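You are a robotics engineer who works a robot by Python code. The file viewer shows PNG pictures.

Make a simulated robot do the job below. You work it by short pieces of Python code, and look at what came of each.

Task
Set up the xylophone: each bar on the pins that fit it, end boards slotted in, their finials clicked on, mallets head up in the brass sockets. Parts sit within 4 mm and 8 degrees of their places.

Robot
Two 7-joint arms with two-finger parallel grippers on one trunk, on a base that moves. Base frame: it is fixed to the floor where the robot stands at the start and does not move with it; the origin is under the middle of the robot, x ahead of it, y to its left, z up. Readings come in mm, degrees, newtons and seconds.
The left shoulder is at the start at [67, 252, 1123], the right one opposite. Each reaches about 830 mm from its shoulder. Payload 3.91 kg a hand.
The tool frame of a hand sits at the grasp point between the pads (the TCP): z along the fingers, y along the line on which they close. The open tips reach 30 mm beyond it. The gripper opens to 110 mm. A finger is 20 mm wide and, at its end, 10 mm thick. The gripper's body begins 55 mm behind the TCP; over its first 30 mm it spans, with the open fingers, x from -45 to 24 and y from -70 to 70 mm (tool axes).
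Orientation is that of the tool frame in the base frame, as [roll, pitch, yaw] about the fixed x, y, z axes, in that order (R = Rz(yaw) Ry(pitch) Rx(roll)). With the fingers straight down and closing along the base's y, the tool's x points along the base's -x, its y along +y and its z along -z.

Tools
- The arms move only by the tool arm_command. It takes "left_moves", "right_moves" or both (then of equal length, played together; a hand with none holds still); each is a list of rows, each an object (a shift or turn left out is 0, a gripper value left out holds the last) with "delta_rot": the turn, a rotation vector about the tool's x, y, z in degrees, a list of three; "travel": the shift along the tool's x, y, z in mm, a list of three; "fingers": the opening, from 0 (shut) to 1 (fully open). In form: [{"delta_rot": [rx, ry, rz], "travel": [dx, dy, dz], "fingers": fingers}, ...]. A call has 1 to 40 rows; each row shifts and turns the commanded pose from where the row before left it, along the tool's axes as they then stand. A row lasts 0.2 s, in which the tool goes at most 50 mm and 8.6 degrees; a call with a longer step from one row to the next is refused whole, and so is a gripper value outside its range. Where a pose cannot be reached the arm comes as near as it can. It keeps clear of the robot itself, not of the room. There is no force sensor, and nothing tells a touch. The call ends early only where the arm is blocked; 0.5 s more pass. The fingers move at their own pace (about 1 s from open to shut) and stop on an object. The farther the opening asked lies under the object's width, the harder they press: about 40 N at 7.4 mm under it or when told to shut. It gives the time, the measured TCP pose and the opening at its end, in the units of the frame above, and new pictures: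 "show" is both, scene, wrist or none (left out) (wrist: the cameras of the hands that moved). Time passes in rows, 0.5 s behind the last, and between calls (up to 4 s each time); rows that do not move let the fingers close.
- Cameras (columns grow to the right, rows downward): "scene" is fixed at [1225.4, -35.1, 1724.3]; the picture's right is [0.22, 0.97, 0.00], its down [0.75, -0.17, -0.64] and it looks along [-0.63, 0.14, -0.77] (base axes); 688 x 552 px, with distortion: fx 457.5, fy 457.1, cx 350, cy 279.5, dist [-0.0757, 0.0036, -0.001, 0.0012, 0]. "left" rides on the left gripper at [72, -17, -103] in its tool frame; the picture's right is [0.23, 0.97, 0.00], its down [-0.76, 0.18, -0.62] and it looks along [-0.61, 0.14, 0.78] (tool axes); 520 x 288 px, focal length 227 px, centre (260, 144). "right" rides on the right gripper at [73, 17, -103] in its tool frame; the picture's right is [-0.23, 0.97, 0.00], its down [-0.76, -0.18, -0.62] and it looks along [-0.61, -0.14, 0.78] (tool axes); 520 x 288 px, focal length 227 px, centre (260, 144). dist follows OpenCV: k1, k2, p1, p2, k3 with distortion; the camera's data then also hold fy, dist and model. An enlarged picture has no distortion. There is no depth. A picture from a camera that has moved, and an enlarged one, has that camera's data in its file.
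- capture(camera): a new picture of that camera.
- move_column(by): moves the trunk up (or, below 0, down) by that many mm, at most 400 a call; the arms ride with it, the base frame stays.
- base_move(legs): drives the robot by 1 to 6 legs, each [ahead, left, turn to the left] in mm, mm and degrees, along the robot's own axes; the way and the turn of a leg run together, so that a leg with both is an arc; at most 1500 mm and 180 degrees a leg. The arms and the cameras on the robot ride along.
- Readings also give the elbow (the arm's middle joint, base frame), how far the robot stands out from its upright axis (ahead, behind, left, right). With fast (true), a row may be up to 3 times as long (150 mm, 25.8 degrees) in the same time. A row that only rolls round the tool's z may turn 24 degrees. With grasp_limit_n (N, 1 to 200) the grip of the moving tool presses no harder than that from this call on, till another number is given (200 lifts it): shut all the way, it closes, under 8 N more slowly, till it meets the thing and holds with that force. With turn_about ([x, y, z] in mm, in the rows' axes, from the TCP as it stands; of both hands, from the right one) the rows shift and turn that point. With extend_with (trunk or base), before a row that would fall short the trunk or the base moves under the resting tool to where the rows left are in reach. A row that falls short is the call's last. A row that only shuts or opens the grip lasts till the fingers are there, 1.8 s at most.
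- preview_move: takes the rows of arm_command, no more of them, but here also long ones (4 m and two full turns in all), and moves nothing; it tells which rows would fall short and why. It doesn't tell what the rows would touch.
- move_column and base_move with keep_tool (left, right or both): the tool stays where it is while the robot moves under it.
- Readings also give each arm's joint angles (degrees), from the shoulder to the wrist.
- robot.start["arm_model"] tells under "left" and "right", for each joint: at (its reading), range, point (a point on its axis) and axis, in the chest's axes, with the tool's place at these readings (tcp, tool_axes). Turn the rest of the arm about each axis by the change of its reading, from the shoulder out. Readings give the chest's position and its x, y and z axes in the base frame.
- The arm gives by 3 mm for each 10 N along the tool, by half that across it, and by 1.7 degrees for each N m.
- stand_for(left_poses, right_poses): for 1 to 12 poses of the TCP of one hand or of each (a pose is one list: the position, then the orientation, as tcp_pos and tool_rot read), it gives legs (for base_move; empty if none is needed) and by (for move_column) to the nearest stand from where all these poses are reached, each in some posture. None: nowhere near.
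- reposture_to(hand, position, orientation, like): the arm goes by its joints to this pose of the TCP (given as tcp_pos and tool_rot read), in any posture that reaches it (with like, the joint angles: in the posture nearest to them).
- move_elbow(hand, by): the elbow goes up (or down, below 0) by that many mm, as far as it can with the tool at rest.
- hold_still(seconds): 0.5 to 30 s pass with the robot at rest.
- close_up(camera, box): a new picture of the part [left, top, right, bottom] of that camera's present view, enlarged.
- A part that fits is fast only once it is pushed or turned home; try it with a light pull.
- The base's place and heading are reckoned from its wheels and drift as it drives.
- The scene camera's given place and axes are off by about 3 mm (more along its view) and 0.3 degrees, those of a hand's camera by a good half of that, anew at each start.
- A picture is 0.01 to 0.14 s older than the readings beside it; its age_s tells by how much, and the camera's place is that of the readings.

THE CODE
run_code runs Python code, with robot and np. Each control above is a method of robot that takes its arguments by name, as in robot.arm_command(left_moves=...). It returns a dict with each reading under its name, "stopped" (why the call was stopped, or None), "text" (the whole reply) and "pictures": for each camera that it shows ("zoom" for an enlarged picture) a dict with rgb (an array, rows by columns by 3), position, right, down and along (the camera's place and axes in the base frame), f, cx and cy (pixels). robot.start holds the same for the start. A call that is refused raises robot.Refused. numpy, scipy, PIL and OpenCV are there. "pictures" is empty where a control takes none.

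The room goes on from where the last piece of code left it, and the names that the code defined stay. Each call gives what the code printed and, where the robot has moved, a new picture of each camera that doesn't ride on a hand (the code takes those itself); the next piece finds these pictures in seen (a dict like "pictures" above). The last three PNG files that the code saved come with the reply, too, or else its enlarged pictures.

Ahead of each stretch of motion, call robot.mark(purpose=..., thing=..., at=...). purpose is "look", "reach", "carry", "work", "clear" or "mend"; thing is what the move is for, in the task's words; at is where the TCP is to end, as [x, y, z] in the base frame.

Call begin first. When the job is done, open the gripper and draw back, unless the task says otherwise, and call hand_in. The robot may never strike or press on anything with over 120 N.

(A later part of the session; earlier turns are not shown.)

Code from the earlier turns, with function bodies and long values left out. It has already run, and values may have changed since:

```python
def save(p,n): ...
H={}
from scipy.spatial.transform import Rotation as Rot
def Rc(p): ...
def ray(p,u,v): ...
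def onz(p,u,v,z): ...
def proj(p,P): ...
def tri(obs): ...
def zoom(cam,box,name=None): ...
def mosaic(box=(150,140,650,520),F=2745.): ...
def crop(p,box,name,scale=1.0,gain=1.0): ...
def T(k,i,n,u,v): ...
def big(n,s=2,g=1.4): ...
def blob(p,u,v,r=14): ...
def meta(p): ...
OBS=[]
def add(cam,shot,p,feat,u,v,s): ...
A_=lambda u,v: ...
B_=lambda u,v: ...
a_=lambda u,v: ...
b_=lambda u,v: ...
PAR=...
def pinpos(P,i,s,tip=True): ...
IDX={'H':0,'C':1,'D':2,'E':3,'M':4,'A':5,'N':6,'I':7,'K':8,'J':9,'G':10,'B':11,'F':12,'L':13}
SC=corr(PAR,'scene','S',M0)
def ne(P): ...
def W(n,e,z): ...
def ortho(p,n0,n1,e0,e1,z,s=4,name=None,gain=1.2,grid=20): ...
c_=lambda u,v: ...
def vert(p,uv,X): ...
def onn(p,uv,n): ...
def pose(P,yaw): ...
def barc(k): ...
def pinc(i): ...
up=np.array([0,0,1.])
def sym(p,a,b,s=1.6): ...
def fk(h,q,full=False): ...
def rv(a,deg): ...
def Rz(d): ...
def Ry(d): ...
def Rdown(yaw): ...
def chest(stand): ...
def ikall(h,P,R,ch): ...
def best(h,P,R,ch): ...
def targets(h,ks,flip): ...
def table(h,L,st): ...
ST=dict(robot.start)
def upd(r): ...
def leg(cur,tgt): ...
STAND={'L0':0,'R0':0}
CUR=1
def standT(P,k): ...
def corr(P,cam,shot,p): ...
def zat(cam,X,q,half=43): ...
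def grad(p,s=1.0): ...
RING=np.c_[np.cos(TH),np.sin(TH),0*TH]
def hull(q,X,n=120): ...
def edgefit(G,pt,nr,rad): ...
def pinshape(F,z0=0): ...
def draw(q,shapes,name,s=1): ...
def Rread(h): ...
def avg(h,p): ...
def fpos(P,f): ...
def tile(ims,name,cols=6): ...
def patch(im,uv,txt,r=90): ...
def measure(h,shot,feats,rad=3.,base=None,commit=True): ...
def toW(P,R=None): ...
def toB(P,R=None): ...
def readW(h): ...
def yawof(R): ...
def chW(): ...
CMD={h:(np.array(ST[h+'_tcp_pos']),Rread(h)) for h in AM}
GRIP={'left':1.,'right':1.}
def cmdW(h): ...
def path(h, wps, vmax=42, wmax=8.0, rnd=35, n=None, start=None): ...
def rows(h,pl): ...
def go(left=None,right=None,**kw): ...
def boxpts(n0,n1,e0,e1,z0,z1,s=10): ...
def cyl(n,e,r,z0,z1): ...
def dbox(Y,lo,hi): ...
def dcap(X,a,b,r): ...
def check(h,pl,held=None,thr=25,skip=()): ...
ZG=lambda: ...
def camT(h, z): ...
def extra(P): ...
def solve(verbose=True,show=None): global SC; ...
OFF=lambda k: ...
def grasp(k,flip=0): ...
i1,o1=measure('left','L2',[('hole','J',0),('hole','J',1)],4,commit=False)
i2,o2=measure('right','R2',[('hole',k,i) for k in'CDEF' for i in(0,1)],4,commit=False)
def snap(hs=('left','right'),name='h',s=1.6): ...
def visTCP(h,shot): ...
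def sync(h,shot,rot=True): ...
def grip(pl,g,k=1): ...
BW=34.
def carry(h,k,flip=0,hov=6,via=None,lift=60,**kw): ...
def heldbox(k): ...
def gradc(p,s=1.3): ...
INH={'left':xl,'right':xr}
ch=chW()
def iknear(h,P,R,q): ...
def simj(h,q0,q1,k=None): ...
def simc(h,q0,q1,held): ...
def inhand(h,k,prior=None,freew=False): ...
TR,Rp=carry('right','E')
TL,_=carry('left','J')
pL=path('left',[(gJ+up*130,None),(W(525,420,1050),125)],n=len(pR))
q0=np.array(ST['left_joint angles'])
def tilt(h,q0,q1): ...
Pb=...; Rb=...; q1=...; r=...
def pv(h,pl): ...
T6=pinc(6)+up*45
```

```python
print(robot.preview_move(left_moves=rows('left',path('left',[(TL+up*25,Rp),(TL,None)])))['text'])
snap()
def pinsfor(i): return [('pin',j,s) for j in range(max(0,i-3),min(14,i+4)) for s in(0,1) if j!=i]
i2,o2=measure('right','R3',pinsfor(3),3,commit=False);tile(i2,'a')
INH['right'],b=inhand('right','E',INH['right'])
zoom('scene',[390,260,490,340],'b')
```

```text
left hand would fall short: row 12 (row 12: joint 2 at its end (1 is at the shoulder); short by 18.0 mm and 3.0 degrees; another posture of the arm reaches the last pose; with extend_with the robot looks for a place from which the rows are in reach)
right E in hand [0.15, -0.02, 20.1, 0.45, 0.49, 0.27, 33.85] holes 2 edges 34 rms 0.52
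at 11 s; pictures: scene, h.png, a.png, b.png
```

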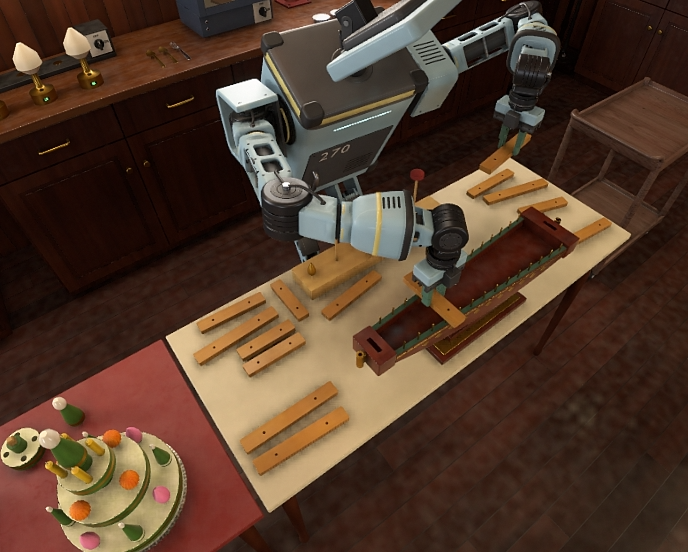

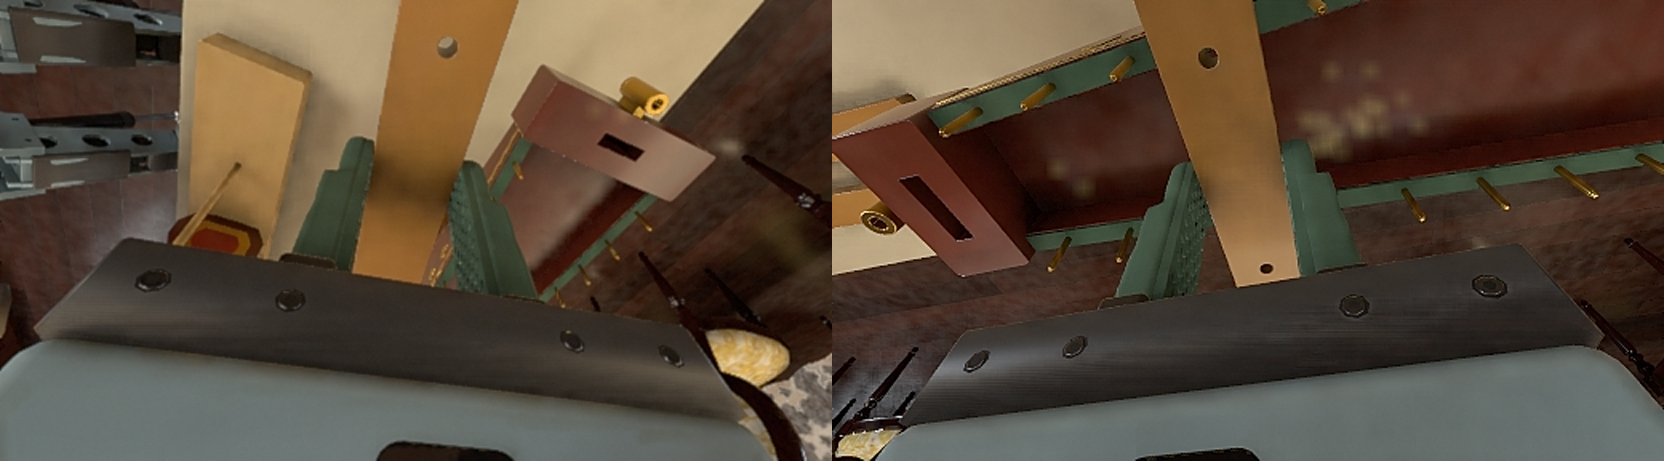

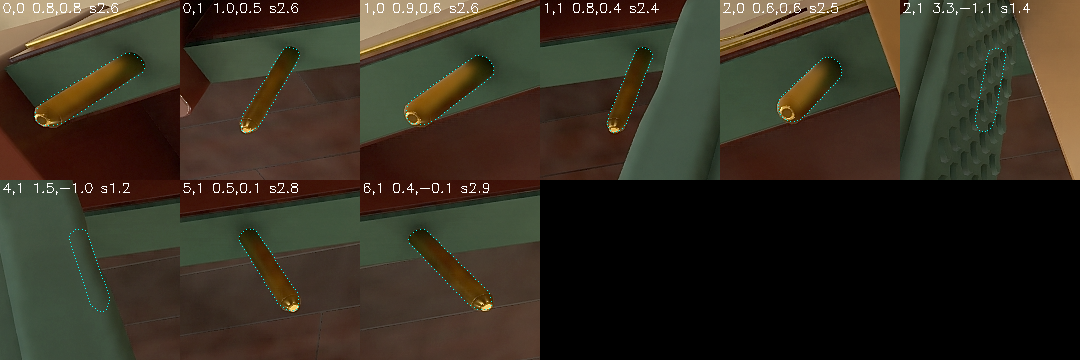

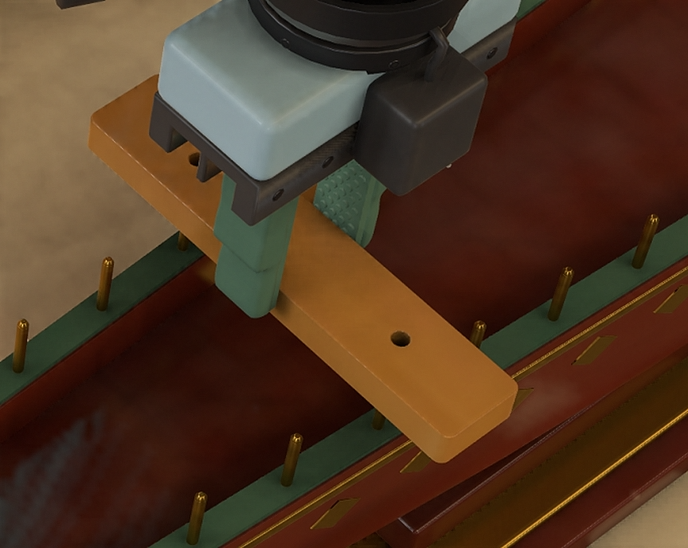

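```python
PLACED=set()
def occl(h,q,X,k=None):
    # is X hidden by the hand or its bar? (ray march in the tool frame)
    t=camT(h,q);Y=t['position']+Rc(t).T@(Rc(q)@(X-q['position']));S=t['position']+np.linspace(0,1,150)[:,None]*(Y-t['position']);g=ST[h+'_grip_width']/2
    B=[([-11,g-1,-55],[11,g+16,31]),([-11,-g-16,-55],[11,-g+1,31]),([-45,-70,-120],[20,70,-54])]
    if k: B.append((np.array(heldbox(k)[0])-1,np.array(heldbox(k)[1])+1))
    return any(dbox(S,*b)==0 for b in B)
def measure(h,shot,feats,rad=3.,k=None,commit=True,smin=1.8):
    STAND.setdefault(shot,CUR);H[h]=robot.capture(camera=h)['pictures'][h]
    p0=avg(h,H[h]);q0=corr(PAR,h,shot,p0);ims=[];out=[]
    for f in feats:
        X=fpos(PAR,f);Xv=X+(9*up if f[0]=='pin' and f[1] in PLACED else 0);u,v=proj(q0,Xv);dep=(X-q0['position'])@q0['along']
        if not(8<u<512 and 7<v<280) or dep<0 or occl(h,q0,Xv,k): continue
        z=zat(h,Xv,q0,43 if dep>230 else 65);z['position']=p0['position'];q=corr(PAR,h,shot,z);kk=q['f']/dep
        if f[0]=='pin':
            pl=f[1] in PLACED;pt,nr=hull(q,pinshape(X-13*up,14 if pl else -1))
            if pl:
                a,b=proj(q,X+up),proj(q,X+13*up);m=(pt-a)@(b-a)/((b-a)@(b-a))>.1;pt,nr=pt[m],nr[m]
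        else: pt,nr=hull(q,X+RING*3.1)
        m=(pt[:,0]>3)&(pt[:,0]<517)&(pt[:,1]>3)&(pt[:,1]<285);pt,nr=pt[m],nr[m]
        if len(pt)<30: continue
        d,sc=edgefit(grad(z,1.3),pt,nr,int(rad*kk)+1);uv=proj(q,X)+d
        ims.append(patch(draw(q,[(pt[::2]+d,(0,255,255) if sc>smin else (255,0,0))],None),proj(q,Xv)+d,f'{f[1]},{f[2]} {d[0]/kk:.1f},{d[1]/kk:.1f} s{sc:.1f}'))
        if sc>smin: out.append((h,shot,meta(z),f,float(uv[0]),float(uv[1]),.7 if f[0]=='hole' else 1.3))
    if commit: OBS.extend(out)
    return ims,out
HOVER={}
def align(h,k,shot,ims):
    i=IDX[k];s=81.77+4.49*i;x=INH[h];P,R=visTCP(h,shot);Rb=R@Rot.from_rotvec(x[3:6],degrees=True).as_matrix();C=P+R@x[:3]
    for sg,sd in((1,0),(-1,1)):
        X=C+Rb@np.array([sg*s/2,0,0]);B=C+Rb@np.array([sg*s/2,0,14]);msg=''
        z=zat('scene',X,SC);q=corr(PAR,'scene','S',z);kk=q['f']/((X-q['position'])@q['along']);pt,nr=hull(q,X+RING*3.1);d,sc=edgefit(grad(z,1.),pt,nr,int(3*kk))
        ims.append(patch(draw(q,[(pt[::2]+d,(0,255,255))],None,2),(proj(q,X)+d)*2,f'scene {sd} s{sc:.1f}'))
        if sc>2.5: msg=f'scene says {ne(onz(q,*(proj(q,X)+d),X[2])-X)[:2]}'
        print(' ',k,'hole',sd,'minus pin apex',ne(B-pinpos(PAR,i,sd,False)-26.6*up),msg)
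    Rt=Rdown(np.degrees(PAR['xy'][2])+90);Rn=Rt@Rot.from_rotvec([0,-x[4],-x[5]],degrees=True).as_matrix()
    print('  turn needed',Rot.from_matrix(Rn@R.T).as_rotvec(degrees=True).round(2).tolist());sync(h,shot)
    HOVER[h]=(k,Rn)
def attop(h,zb):   # TCP that puts the held bar's underside at zb over the felt, on its pins
    k,Rn=HOVER[h];T=pinc(IDX[k]);T[2]=PAR['xy'][6]+zb;return T-Rn@(INH[h][:3]+[0,0,14])
ims,o=measure('right','R3',pinsfor(3),3,'E');solve(show=['R3','right']);align('right','E','R3',ims);tile(ims,'a')
```

```text
rms 0.3676756358855884
right [1.78, -0.15, -0.33, -0.05, -0.03, -0.01] [0.22, 0.33, 0.77, 0.06, 0.06, 0.05]
('stand', 1) [0.31, -1.56, -0.56] [0.65, 0.72, 0.05]
('shot', 'R3') [0.05, -0.29, -0.08, 0.01, 0.0, -0.05] [0.36, 0.4, 0.35, 0.05, 0.05, 0.05]
  E hole 0 minus pin apex [-1.1  0.5  8. ] 
  E hole 1 minus pin apex [-1.1  0.3  7.3] scene says [ 0.7 -0.3]
  turn needed [-0.12, -0.51, 0.09]
right vision-cmd [-0.1  0.5  0.8] [0.33, 0.07, 0.24]
at 11 s; pictures: a.png
```

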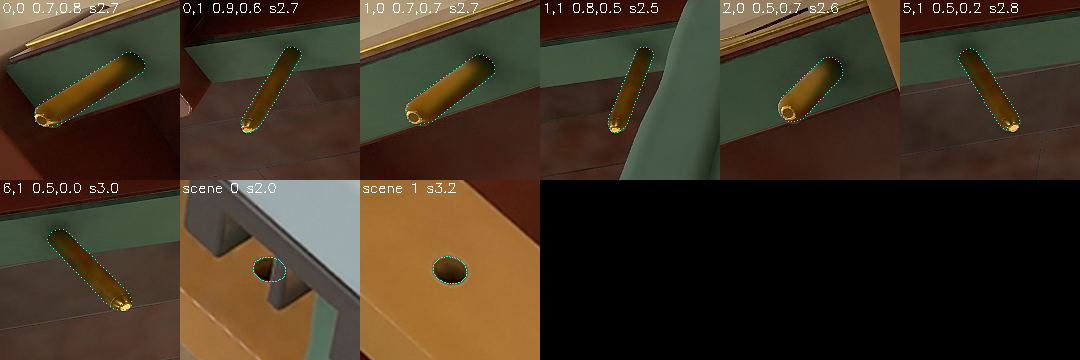

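```python
INH['right'][2]=20.7;INH['right'][4]=.2
def insert_path(h,zb):
    k,Rn=HOVER[h];a=attop(h,29.5);b=attop(h,zb);P,R=cmdW(h);g=GRIP[h]*110
    n=max(2,int(np.ceil((29.5-zb)/6.5)));return [(a+up*1.5,Rn,g),(a,Rn,g)]+[(a+(b-a)*t,Rn,g) for t in np.linspace(0,1,n+1)[1:]]
HOVER['right']=('E',Rdown(205)@Rot.from_rotvec([0,-.2,-.27],degrees=True).as_matrix())
pR=insert_path('right',1.5)
robot.mark(purpose='carry',thing='bars',at=toB(pR[-1][0]).round().tolist())
r=go(right=pR)
x,b=inhand('right','E',INH['right']);zoom('scene',[385,275,485,355],'b');tile(b,'a',3)
```

```text
right t 13.0 at [709.1 -18.6 902.4] err [ 0.4 -0.9  1.6] [-0.04, 0.09, -0.13] grip 33.7 q [119.4, 17.1, -98.4, 73.9, -86.5, 82.6, -128.6] elb [ 497.7 -236.7 1128.6]
right E in hand [0.9, 0.11, 19.84, 0.89, 0.13, 0.25, 33.88] holes 1 edges 34 rms 0.39
at 13 s; pictures: scene, b.png, a.png
```

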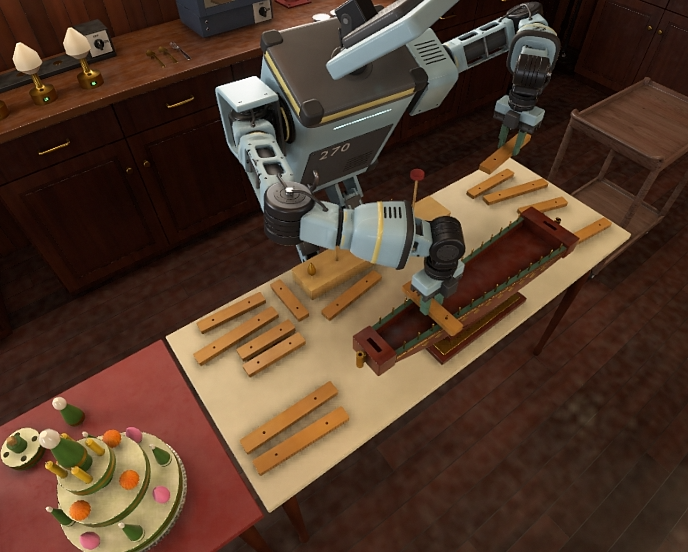

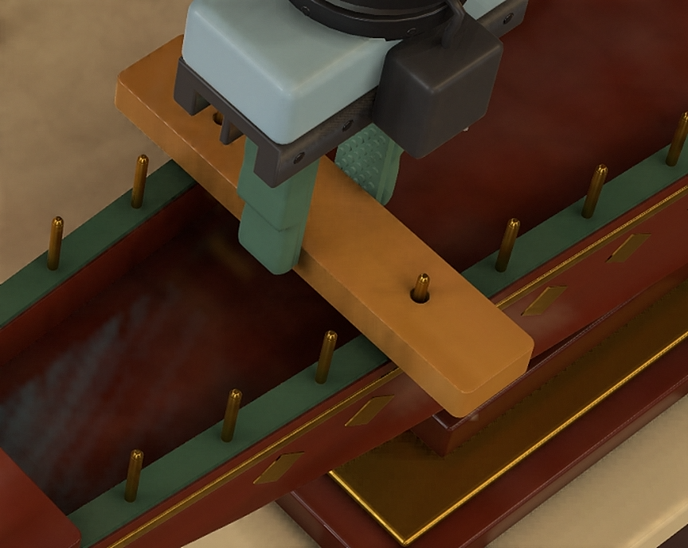

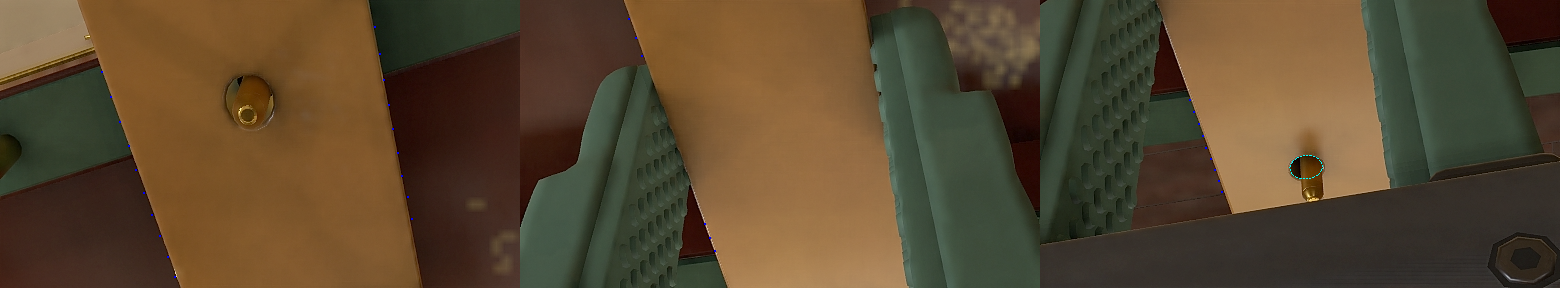

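```python
def leave(h,wps,g=42,lift=42,**kw):
    P,R=cmdW(h);GRIP0=GRIP[h];GRIP[h]=g/110
    pl=[(P,R,g)]+path(h,[(P+up*lift,None,g)]+wps,**kw);GRIP[h]=GRIP0;return pl
gD,RD=grasp('D')
pR=leave('right',[(W(600,-270,940),140,40),(gD+up*85+RD[:,0]*8,RD,38),(gD+up*32,None)],rnd=30);check('right',pR,skip=('pins',));print(pv('right',pR))
robot.mark(purpose='reach',thing='bars',at=toB(pR[-1][0]).round().tolist())
r=go(right=pR);PLACED.add(3)
ims,o=measure('right','R4',[('hole',k,i) for k in'BCDF' for i in(0,1)]);solve(show=['R4']);sync('right','R4');tile(ims,'a');snap()
zoom('scene',[385,275,485,355],'b')
```

```text
right 17 rows; margin 22 q [ 100.5   75.6  -92.3  108.7 -100.5   73.4  -59.4] elbow [ 254.3 -465.4 1089.4] close: {}
every row is in reach
right t 17.0 at [ 523.  -343.6  806.7] err [0.  1.7 0.1] [0.0, -0.0, -0.07] grip 38.3 q [113.2, 75.3, -107.0, 108.9, -98.4, 70.1, -58.9] elb [ 256.9 -463.9 1105.4]
rms 0.36328147095445396
('stand', 1) [0.33, -1.66, -0.56] [0.64, 0.7, 0.05]
('shot', 'R4') [0.12, -0.29, -0.15, -0.01, -0.0, -0.01] [0.39, 0.38, 0.32, 0.05, 0.05, 0.04]
right vision-cmd [-0.2  0.6  0.2] [-0.04, 0.03, 0.09]
at 17 s; pictures: scene, a.png, h.png, b.png
```

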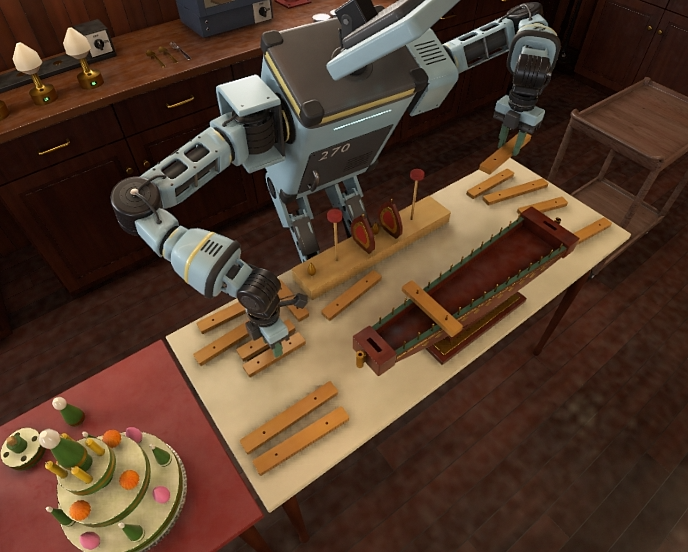

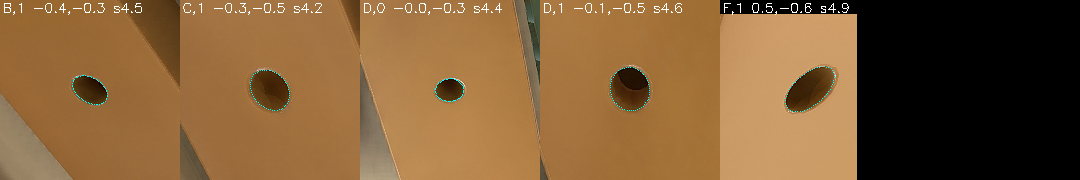

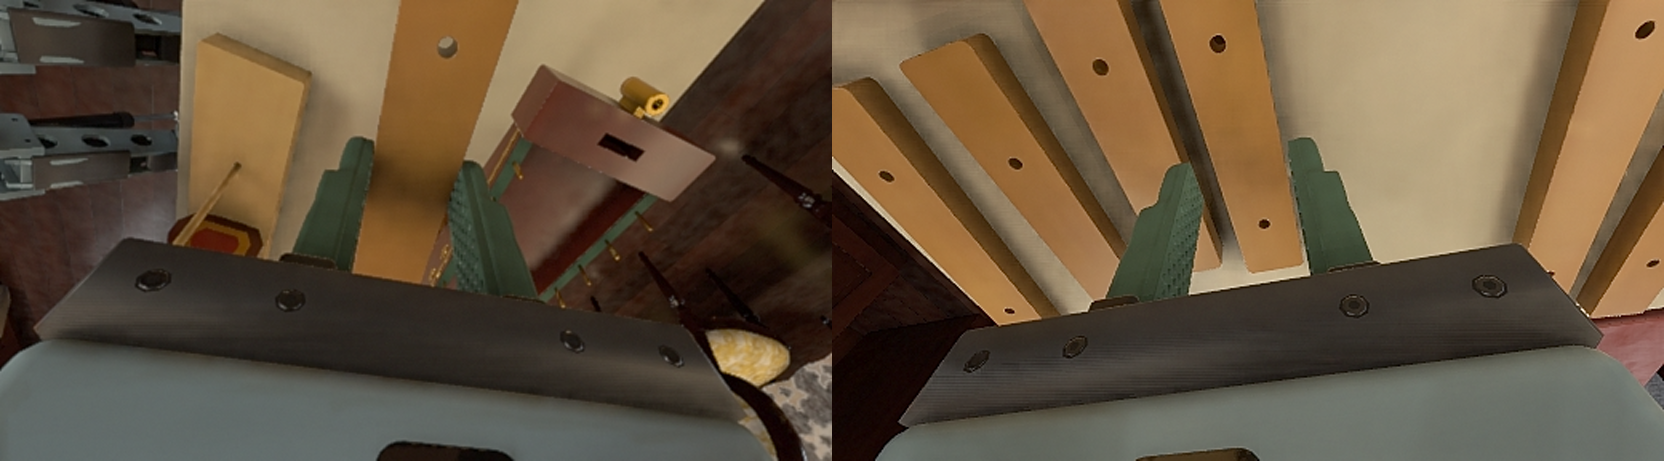

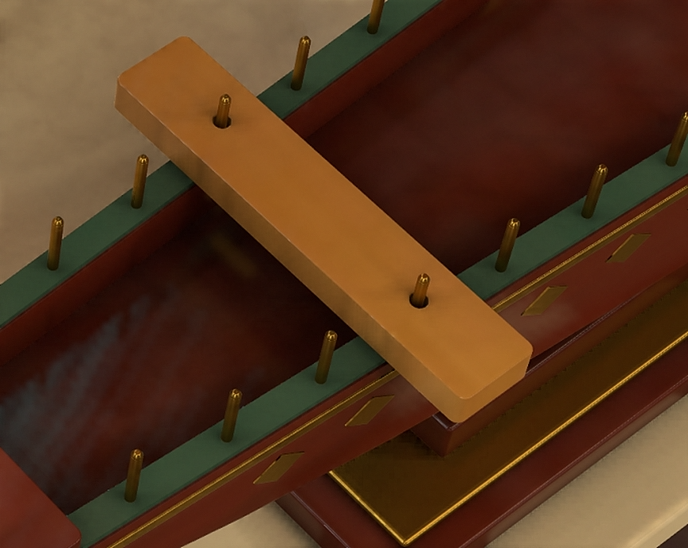

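```python
ch=chW();q0=np.array(ST['left_joint angles']);done=False
robot.mark(purpose='carry',thing='bars',at=toB(TL).round().tolist())
for (n_,e_,z_,yw),like in[((645,350,1010,205),[122,54,-82,106,95,-100,58]),((600,400,1020,205),[138,65,-98,116,102,-96,56]),((600,400,1000,205),[152,63,-119,116,104,-85,54]),((570,430,1000,150),[125,72,-85,120,100,-98,0])]:
    Pw=W(n_,e_,z_);Pb,Rb=toB(Pw,Rdown(yw));q1,_=iknear('left',Pw,Rdown(yw),np.array(like));c=simc('left',q0,q1,heldbox('J'));print(q1,c,tilt('left',q0,q1))
    if c[0][0][0]<50 or q1[1]>88: continue
    try:
        r=upd(robot.reposture_to(hand='left',position=Pb.round(1).tolist(),orientation=Rot.from_matrix(Rb).as_euler('xyz',degrees=True).round(2).tolist(),like=q1.round(1).tolist()));done=True;CMD['left']=(Pb,Rb);print(r['text']);break
    except robot.Refused as e: print(e,Pb,Rot.from_matrix(Rb).as_euler('xyz',degrees=True))
print(ST['left_tcp_pos'],ST['left_tool_rot'],ST['chest position'])
```

```text
[ 118.9   53.1  -78.   105.9   94.1 -102.2   58.2] ([(56, 'pins'), (67, 'blkL')], 979, 90) 18
it found no way there; nothing moved [ 432.1  595.  1010. ] [-180.     0.  -154.4]
[137.2  64.8 -97.7 115.3 101.6 -95.4  55.4] ([(74, 'pins'), (86, 'blkL')], 996, 74) 16
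it found no way there; nothing moved [ 370.   620.7 1020. ] [-180.     0.  -154.4]
[ 151.5   62.8 -118.7  116.2  104.   -85.2   53.9] ([(51, 'pins'), (70, 'blkL')], 979, 69) 20
it found no way there; nothing moved [ 370.   620.7 1000. ] [-180.     0.  -154.4]
[ 118.7   72.7  -78.3  121.7   96.8 -100.4   -0.5] ([(73, 'pins'), (89, 'blkL')], 992, 76) 9
it found no way there; nothing moved [ 330.   634.8 1000. ] [180.    0.  150.6]
[293.8, 604.9, 1048.8] [179.7, -0.2, 125.4] [114.5, 178.3, 1132.5]
at 17 s; pictures: scene
```

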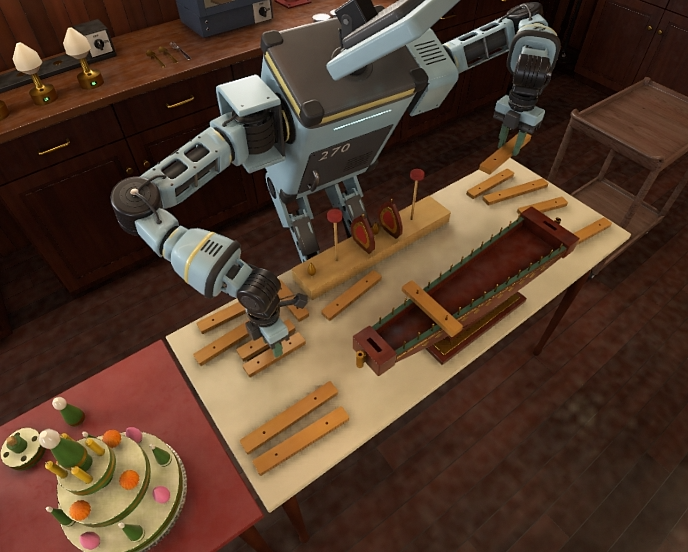

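```python
def rep(h,Pw,Rw,q1):
    Pb,Rb=toB(Pw,Rw)
    try:
        r=upd(robot.reposture_to(hand=h,position=Pb.round(1).tolist(),orientation=Rot.from_matrix(Rb).as_euler('xyz',degrees=True).round(2).tolist(),like=np.round(q1,1).tolist()));CMD[h]=(Pb,Rb);print(r['text']);return True
    except robot.Refused as e: print(e);return False
qe=np.array([118.9,53.1,-78.,105.9,94.1,-102.2,58.2])
for t in(.75,.55,.35):
    q1=q0+t*(qe-q0);P,R=fk('left',q1);P=ch[0]+ch[1]@P;R=ch[1]@R;print(t,q1,ne(P),simc('left',q0,q1,heldbox('J')))
    if rep('left',P,R,q1): break
```

```text
0.75 [ 89.2  67.5 -47.7 111.7  98.6 -98.9  37.5] [603.6 412.2 980.1] ([(57, 'pins'), (67, 'blkL')], 979, 82)
it found no way there; nothing moved
0.55 [ 65.4  78.9 -23.4 116.2 102.2 -96.2  21. ] [567.5 470.4 986.6] ([(79, 'blkL'), (84, 'pins')], 987, 50)
it found no way there; nothing moved
0.35 [ 41.5  90.4   0.8 120.9 105.8 -93.6   4.5] [ 540.1  497.5 1015.7] ([(114, 'pins'), (117, 'blkL')], 1016, 17)
t: 19.3
left_tcp_pos: [274.1, 683.4, 1015.2]
left_tool_rot: [-171.5, 8.0, 173.0]
left_grip_width: 33.1
left_joint angles: [40.2, 87.4, 4.4, 121.0, 104.2, -96.8, 5.4]
left_elbow: [-43.6, 742.6, 1114.4]
right_tcp_pos: [621.5, -83.4, 807.1]
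right_tool_rot: [-180.0, 0.0, 114.5]
right_grip_width: 38.3
right_joint angles: [116.0, 75.2, -109.8, 109.1, -98.0, 69.7, -58.3]
right_elbow: [434.5, -303.5, 1105.8]
trunk travel left (down, up): [-387.0, 127.0]
robot x, y, heading: [69.9, 161.5, 20.6]
stands out: [487.0, 296.0, 652.0, 637.0]
chest position: [115.3, 178.5, 1131.7]
chest axes: [[0.8261, 0.311, -0.47], [-0.3524, 0.9359, 0.0], [0.4398, 0.1656, 0.8827]]
at 19 s; pictures: scene
```

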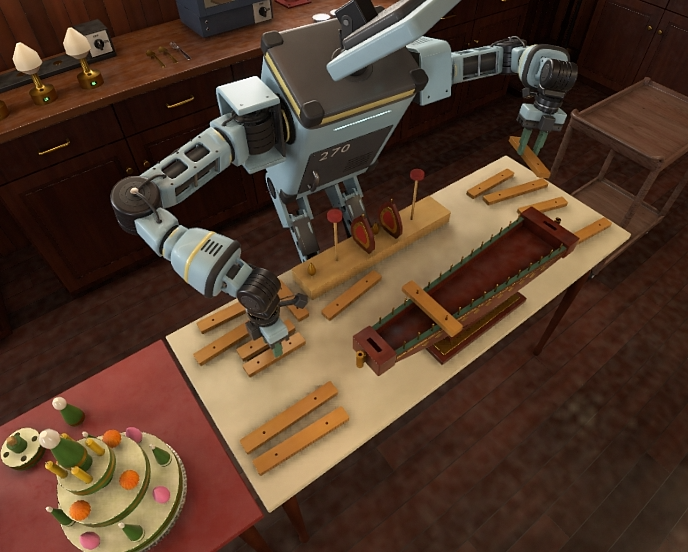

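```python
pL=path('left',[(W(650,330,990),Rp),(TL+up*25,Rp),(TL,None)]);print(len(pL),pv('left',pL));check('left',pL,heldbox('J'))
print(pv('left',path('left',[(W(650,330,990),Rp),(TL+up*25,Rp),(pinc(4)+up*60,None)])))
```

```text
10 every row is in reach
left 10 rows; margin -2 q [-57.  148.9  82.8  89.4  94.4 -85.4  62.8] elbow [ 529.8  480.8 1144.8] close: {('pins', 'held'): (6, 9)}
every row is in reach
at 19 s; pictures: scene
```

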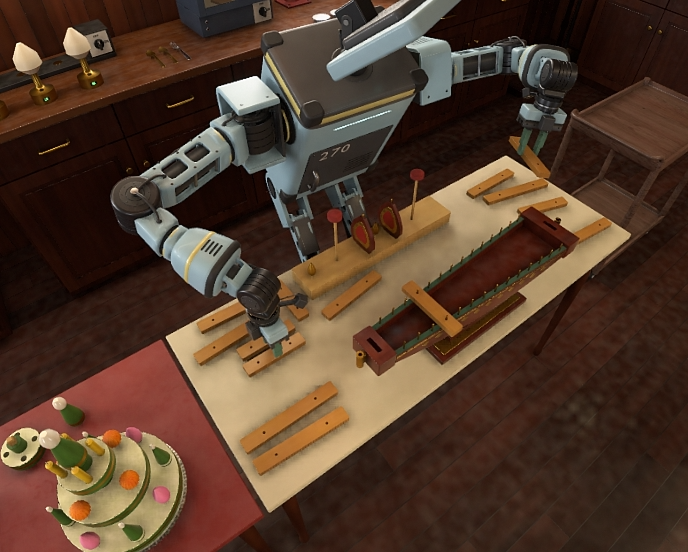

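```python
gD,RD=grasp('D');print(ne(gD),ne(cmdW('right')[0]))
pR=grip(path('right',[(gD+up*14,RD),(gD,None)],vmax=10,rnd=4),20,3)
robot.mark(purpose='carry',thing='bars',at=toB(TL).round().tolist())
r=go(left=pL,right=pR)
def survey(h,k,shot,ims=None):
    ims=[] if ims is None else ims
    a,o=measure(h,shot,pinsfor(IDX[k]),3,k);ims+=a;print(len(o),'pins')
    INH[h],b=inhand(h,k);x=INH[h];x[2]=.5*(x[2]+21.);x[4]*=.5
    solve(show=[shot]);align(h,k,shot,ims);return ims
tile(survey('left','J','L3'),'a');snap()
```

```text
[ 522.9 -345.3  774.6] [ 522.7 -344.8  806.8]
left t 21.9 at [691.2 232.8 950.3] err [-5.2 10.6 17.7] [0.08, -0.18, 0.04] grip 33.1 q [-59.8, 146.7, 90.0, 91.5, 91.6, -91.1, 63.2] elb [ 523.4  491.4 1130.7]
right t 21.9 at [ 521.9 -345.1  778.4] err [-1.   0.2  3.8] [-0.0, 0.0, -0.29] grip 33.1 q [112.3, 73.4, -110.7, 106.5, -99.7, 65.5, -58.1] elb [ 268.8 -459.3 1099.3]
5 pins
left J in hand [-11.44, -0.18, 20.86, -0.26, -0.02, -0.04, 34.0] holes 1 edges 34 rms 0.53
rms 0.3668153789806081
('stand', 1) [0.35, -1.56, -0.58] [0.63, 0.68, 0.05]
('shot', 'L3') [0.36, -0.21, -0.05, 0.01, 0.01, -0.04] [0.37, 0.4, 0.34, 0.05, 0.05, 0.05]
  J hole 0 minus pin apex [-4.9 10.2 23.7] scene says [ 0.4 -0.5]
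  J hole 1 minus pin apex [-4.9 10.2 24.4] scene says [ 0.3 -0.5]
  turn needed [-0.12, 0.3, 0.01]
left vision-cmd [-4.8 10.6 17.7] [0.11, -0.29, 0.04]
at 22 s; pictures: scene, a.png, h.png
```

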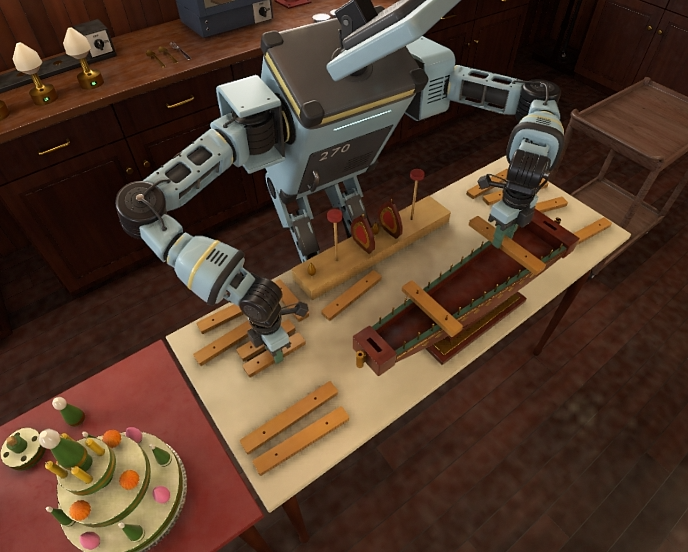

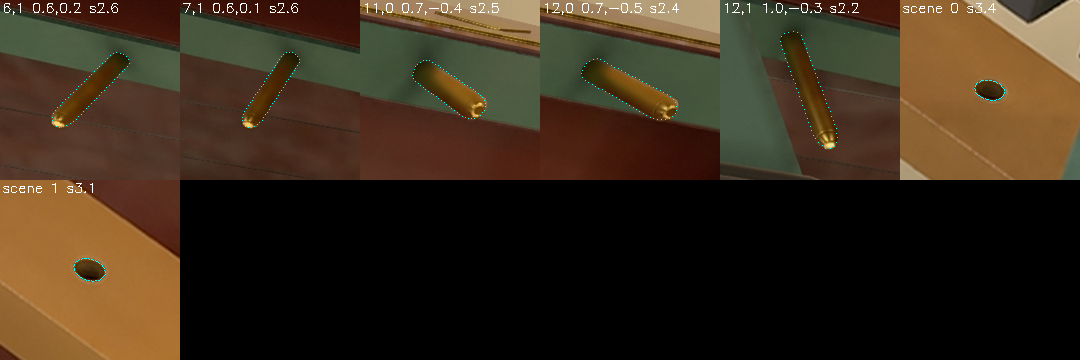

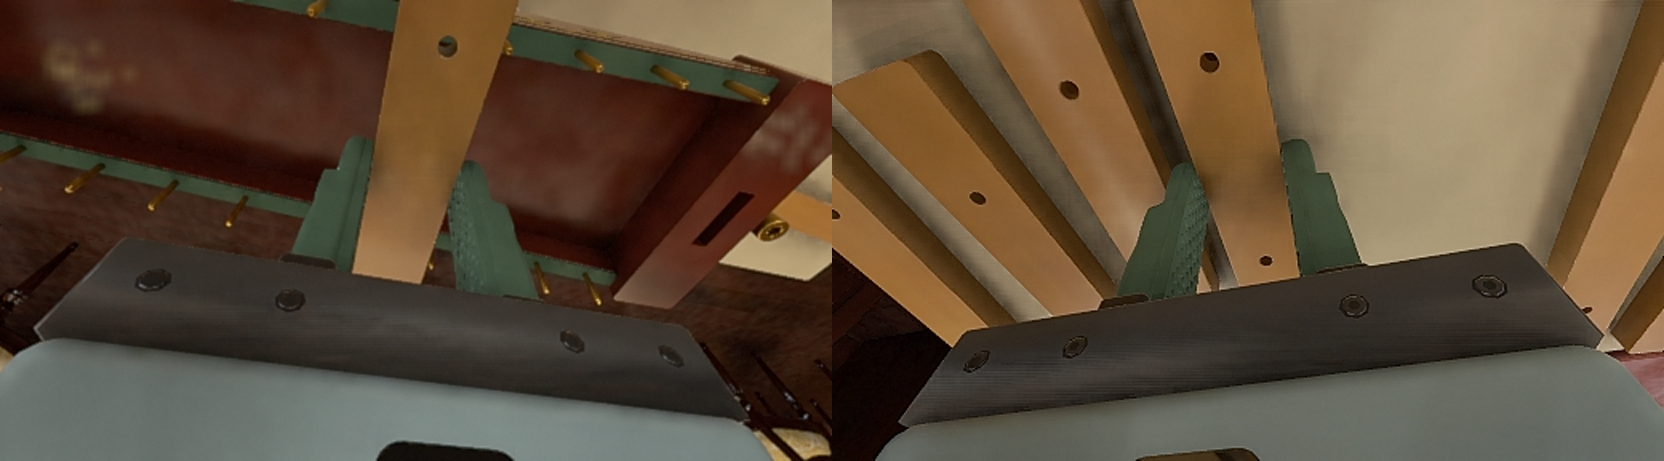

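```python
print(r['text'])
H['right']=robot.capture(camera='right')['pictures']['right']
INH['right'],b=inhand('right','D',np.array([0,0,24.5,0,0,0,34]));tile(b,'a',3)
ch=chW();TL=attop('left',33)
for T in(TL,attop('left',1.5)):
    Q,mg,el=ikall('left',T,Rp,ch);m=Q[:,1]>90;print(Q[m][np.argmax(mg[m].min(1))])
print(pv('left',path('left',[(TL,None)])));print(robot.preview_move(left_moves=rows('left',path('left',[(TL,None),(attop('left',1.5),None)])))['text'])
```

```text
t: 21.9
left_tcp_pos: [524.4, 509.2, 950.3]
left_tool_rot: [-180.0, 0.2, -154.4]
left_grip_width: 33.1
left_joint angles: [-59.8, 146.7, 90.0, 91.5, 91.6, -91.1, 63.2]
left_elbow: [261.4, 670.1, 1130.7]
left hand out of reach, approached as far as the arm can: row 9 (row 9: joint 2 at its end (1 is at the shoulder); short by 11.0 mm and 0.0 degrees)
right_tcp_pos: [621.0, -85.2, 778.4]
right_tool_rot: [-180.0, 0.0, 114.5]
right_grip_width: 33.1
right_joint angles: [112.3, 73.4, -110.7, 106.5, -99.7, 65.5, -58.1]
right_elbow: [441.9, -297.4, 1099.3]
left joints allow a turn about the tool's z of: [230.0, -110.0]
right joints allow a turn about the tool's z of: [230.0, -110.0]
trunk travel left (down, up): [-387.0, 127.0]
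robot x, y, heading: [69.9, 161.5, 20.6]
stands out: [599.0, 296.0, 476.0, 633.0]
chest position: [114.9, 178.4, 1131.7]
chest axes: [[0.8262, 0.3111, -0.4697], [-0.3525, 0.9358, -0.0001], [0.4395, 0.1657, 0.8828]]
right D in hand [0.17, -0.12, 23.46, 1.02, 0.1, -0.39, 34.05] holes 2 edges 33 rms 0.27
[-60.9 148.7  88.5  89.2  90.9 -89.1  62.8]
[-64.1 148.8  87.8  89.   88.2 -86.7  62.8]
left hand would fall short: row 1, 2, 3 (row 1: joint 2 at its end (1 is at the shoulder); short by 5.0 mm and 0.0 degrees; another posture of the arm
left hand would fall short: row 1, 2 (row 1: joint 2 at its end (1 is at the shoulder); short by 10.0 mm and 0.0 degrees; another posture of the arm reaches the last pose; with extend_with the robot looks for a place from which the rows are in reach)
at 22 s; pictures: scene, a.png
```

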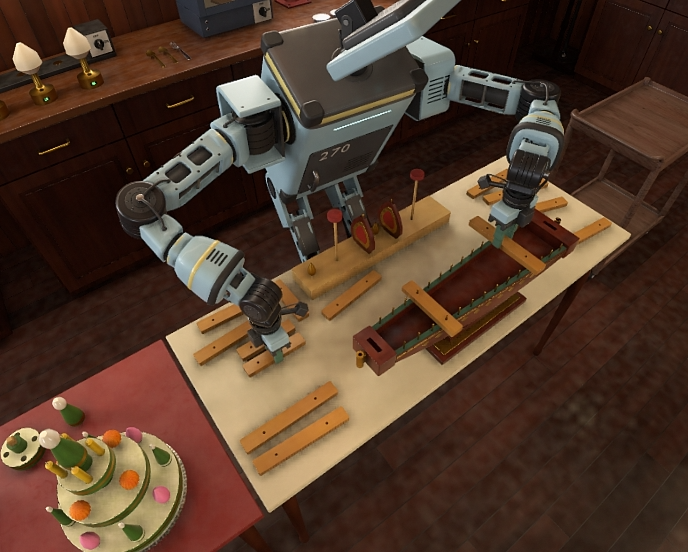

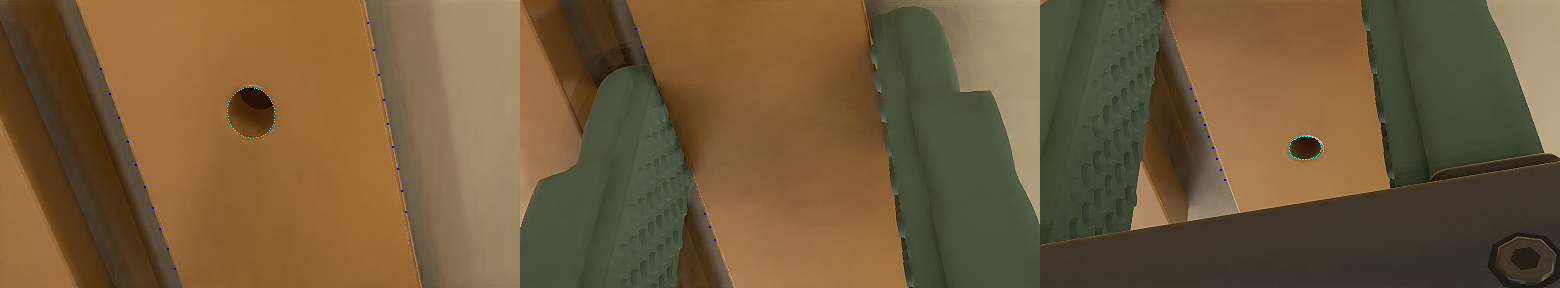

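```python
bw=toW(np.array([69.9,161.5,0]));hd=20.6+PAR[('stand',1)][2];print(ne(bw),hd)
for dn,de,dh in[(0,0,0),(15,-15,0),(25,-10,0),(25,-20,0),(35,0,0),(30,-10,0),(10,0,-3)]:
    st=(round(ne(bw)[0]+dn),round(ne(bw)[1]+de),round(hd+dh));c=chest(st);Q,mg,el=ikall('left',attop('left',1.5),Rp,c);m=Q[:,1]>90;i=np.argmax(mg[m].min(1));print(Q[m][i],mg[m][i].min())
    table('right',targets('right','CAI',0),st);table('left',targets('left','KLMN',0),st)
def carrypath(h,k,via,lift=60,hov=6,**kw):
    P,R=cmdW(h);T,Rp=carry(h,k,hov=hov);pl=path(h,[(P+up*lift,None)]+via+[(T+up*22,Rp),(T,None)],**kw)
    b=heldbox(k);dz=INH[h][2]-21;check(h,pl,([b[0][0],b[0][1],21+dz],[b[1][0],b[1][1],35+dz]));return pl
pR=carrypath('right','D',[(W(590,-280,945),150)]);print(pv('right',pR))
robot.mark(purpose='carry',thing='bars',at=toB(pR[-1][0]).round().tolist())
r=go(right=pR)
def survey(h,k,shot,ims=None):
    ims=[] if ims is None else ims
    a,o=measure(h,shot,pinsfor(IDX[k]),3,k);ims+=a;print(len(o),'pins')
    pr=INH[h].copy();pr[3:6]=0;pr[6]=BW;INH[h],b=inhand(h,k,pr);x=INH[h];x[2]=.5*(x[2]+pr[2])+(.3 if h=='right' else 0);x[4]*=.5
    solve(show=[shot]);align(h,k,shot,ims);return ims
tile(survey('right','D','R5'),'a');snap()
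```

```text
[131.3 115.3   0. ] 20.01951485641058
[-64.2 148.7  87.7  89.   88.2 -86.6  62.8] -1.6749099556484452
right (131, 115, 20) C:28 1:35 A:14 5:28 I:21 7:14
left (131, 115, 20) K:15 8:36 L:31 13:33 M:48 4:20 N:22 6:33
[-63.1 145.1  86.2  94.1  88.8 -85.6  64.3] 1.8640216393258697
right (146, 100, 20) C:24 1:35 A:10 5:27 I:19 7:14
left (146, 100, 20) K:16 8:37 L:31 13:34 M:49 4:24 N:25 6:36
[-63.6 145.   86.7  96.3  88.3 -86.   66.4] 2.010308525620644
right (156, 105, 20) C:23 1:36 A:10 5:29 I:17 7:16
left (156, 105, 20) K:14 8:37 L:29 13:33 M:47 4:24 N:31 6:36
[-62.8 143.5  85.6  97.   88.8 -85.3  65.6] 3.217972008785523
right (156, 95, 20) C:22 1:35 A:9 5:28 I:17 7:14
left (156, 95, 20) K:15 8:36 L:31 13:34 M:48 4:26 N:28 6:36
[-64.4 145.7  87.8  98.   87.5 -86.8  68.8] 1.334169323000424
right (166, 115, 20) C:23 1:37 A:11 5:32 I:15 7:19
left (166, 115, 20) K:11 8:37 L:26 13:33 M:43 4:23 N:37 6:36
[-63.6 144.6  86.8  97.5  88.2 -86.   67.2] 2.3864939701943513
right (161, 105, 20) C:22 1:36 A:9 5:30 I:16 7:17
left (161, 105, 20) K:13 8:37 L:28 13:33 M:46 4:25 N:33 6:37
[-62.  143.   84.6  95.3  89.5 -84.6  66.4] 3.959187611810137
right (141, 115, 17) C:29 1:35 A:14 5:24 I:22 7:10
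left (141, 115, 17) K:13 8:36 L:28 13:33 M:46 4:26 N:31 6:36
right 15 rows; margin 27 q [ 126.5   21.7 -103.6   76.4  -79.8   81.9 -131.9] elbow [ 483.2 -264.6 1162.9] close: {('pins', 'held'): (6, 14)}
every row is in reach
right t 25.3 at [710.2 -58.9 936.4] err [ 1.5 -1.2  1.6] [0.17, -0.14, -0.48] grip 33.1 q [122.7, 22.5, -97.4, 76.4, -84.4, 85.5, -131.1] elb [ 484.2 -268.  1146.8]
5 pins
right D in hand [0.36, -0.04, 22.99, -0.46, 0.47, -0.31, 34.05] holes 2 edges 33 rms 0.46
rms 0.3638720932268933
('stand', 1) [0.32, -1.55, -0.58] [0.63, 0.67, 0.05]
('shot', 'R5') [-0.21, 0.18, -0.02, -0.0, 0.0, 0.02] [0.31, 0.34, 0.32, 0.05, 0.05, 0.04]
  D hole 0 minus pin apex [ 1.1 -0.1  7.5] 
  D hole 1 minus pin apex [ 1.1 -0.4  7.3] scene says [-0.   0.3]
  turn needed [-0.06, -0.14, 0.18]
right vision-cmd [ 1.3 -0.6  1.4] [0.16, -0.07, -0.44]
at 25 s; pictures: scene, a.png, h.png
```

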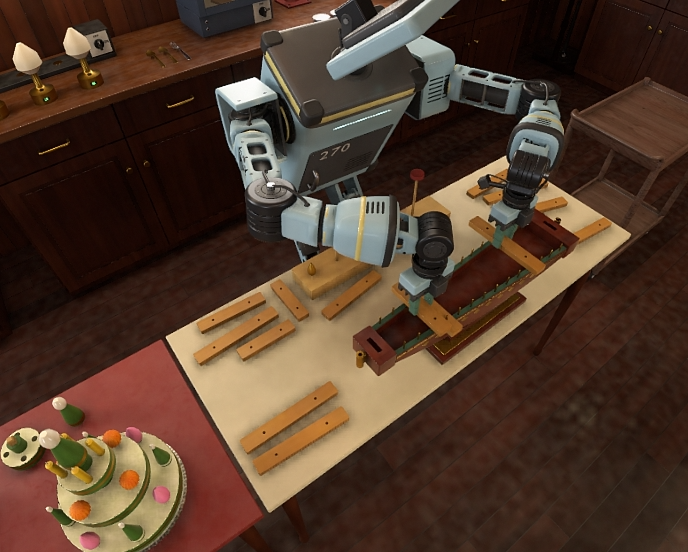

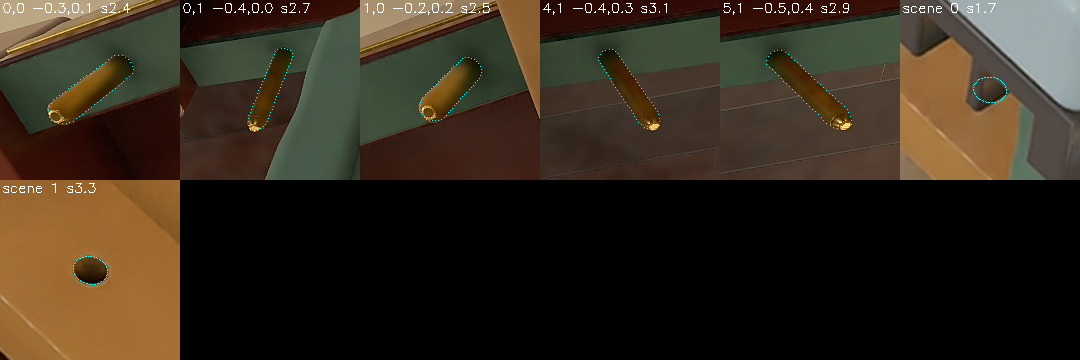

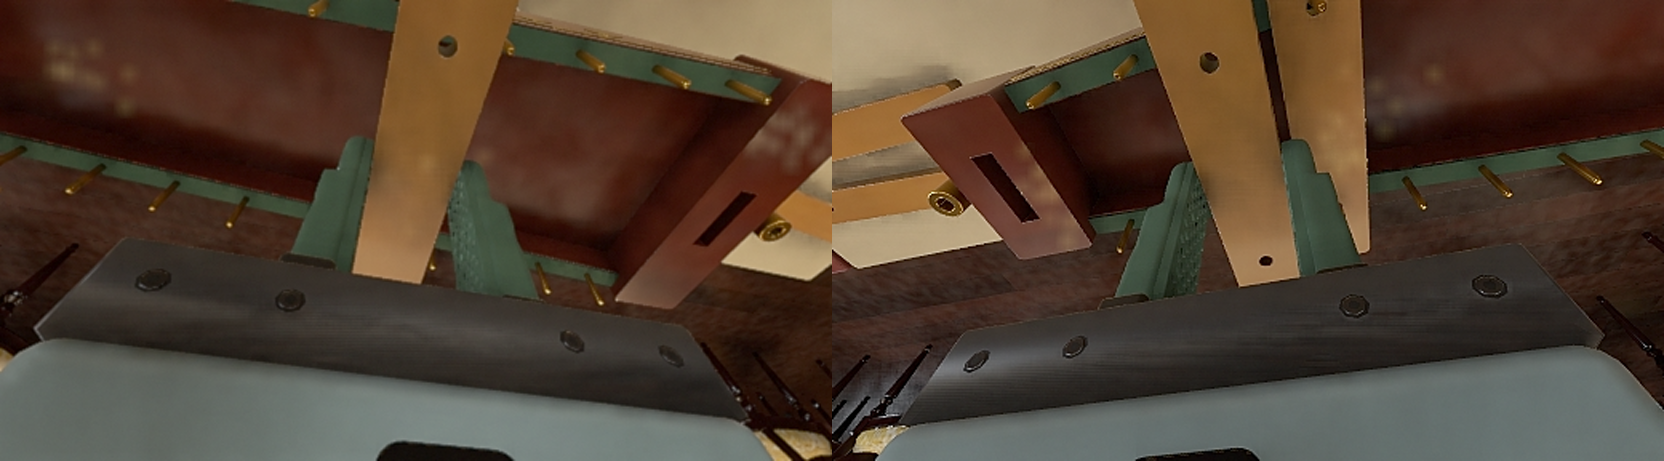

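```python
def zrel(h):
    i=IDX[HOVER[h][0]];return 31.7-INH[h][2] if (i-1 in PLACED or i+1 in PLACED) else (26.7-INH[h][2] if i in(0,13) else 1.2)
def threaded(h,T):
    k=HOVER[h][0];P,R=readW(h);old=INH[h].copy();H[h]=robot.capture(camera=h)['pictures'][h];x,b=inhand(h,k,old)
    ok=abs(P[2]-T[2])<3.2 and abs(x[2]-old[2])<2.5 and abs(x[4]-old[4])<1.5;print('threaded',ok);return ok,b[0]
def seatpic(i,name):
    z=zat('scene',pinc(i)-8*up,SC);save(z,name)
pR=insert_path('right',zrel('right'));robot.mark(purpose='carry',thing='bars',at=toB(pR[-1][0]).round().tolist())
r=go(right=pR);ok,im=threaded('right',pR[-1][0]);tile([im],'a',1);assert ok
gC,RC=grasp('C')
pR=leave('right',[(W(580,-265,940),140,46),(gC+up*85+RC[:,0]*4,RC,46),(gC+up*30,None)],rnd=30);check('right',pR,skip=('pins',));t=pv('right',pR);print(t);assert t.startswith('every')
robot.mark(purpose='reach',thing='bars',at=toB(pR[-1][0]).round().tolist())
r=go(right=pR);PLACED.add(2);seatpic(2,'b.png')
```

```text
right t 26.9 at [708.3 -57.5 911.8] err [-0.5  0.3  1.4] [-0.02, -0.19, 0.18] grip 33.1 q [120.5, 22.5, -98.4, 76.9, -86.3, 83.2, -130.9] elb [ 484.2 -269.7 1135.9]
right D in hand [0.35, -0.02, 22.88, -0.36, 0.52, -0.3, 34.1] holes 2 edges 33 rms 0.48
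threaded True
right 17 rows; margin 13 q [ 122.9   81.3 -119.8  117.9 -101.5   67.8  -55.8] elbow [ 223.9 -472.4 1116.1] close: {}
every row is in reach
right t 31.0 at [ 475.3 -342.4  807.6] err [ 0.6 -2.5  2.9] [-0.31, -0.03, -0.0] grip 46.3 q [112.7, 82.0, -108.3, 117.7, -102.2, 69.9, -56.5] elb [ 218.4 -472.9 1108.1]
at 31 s; pictures: scene, a.png, b.png
```

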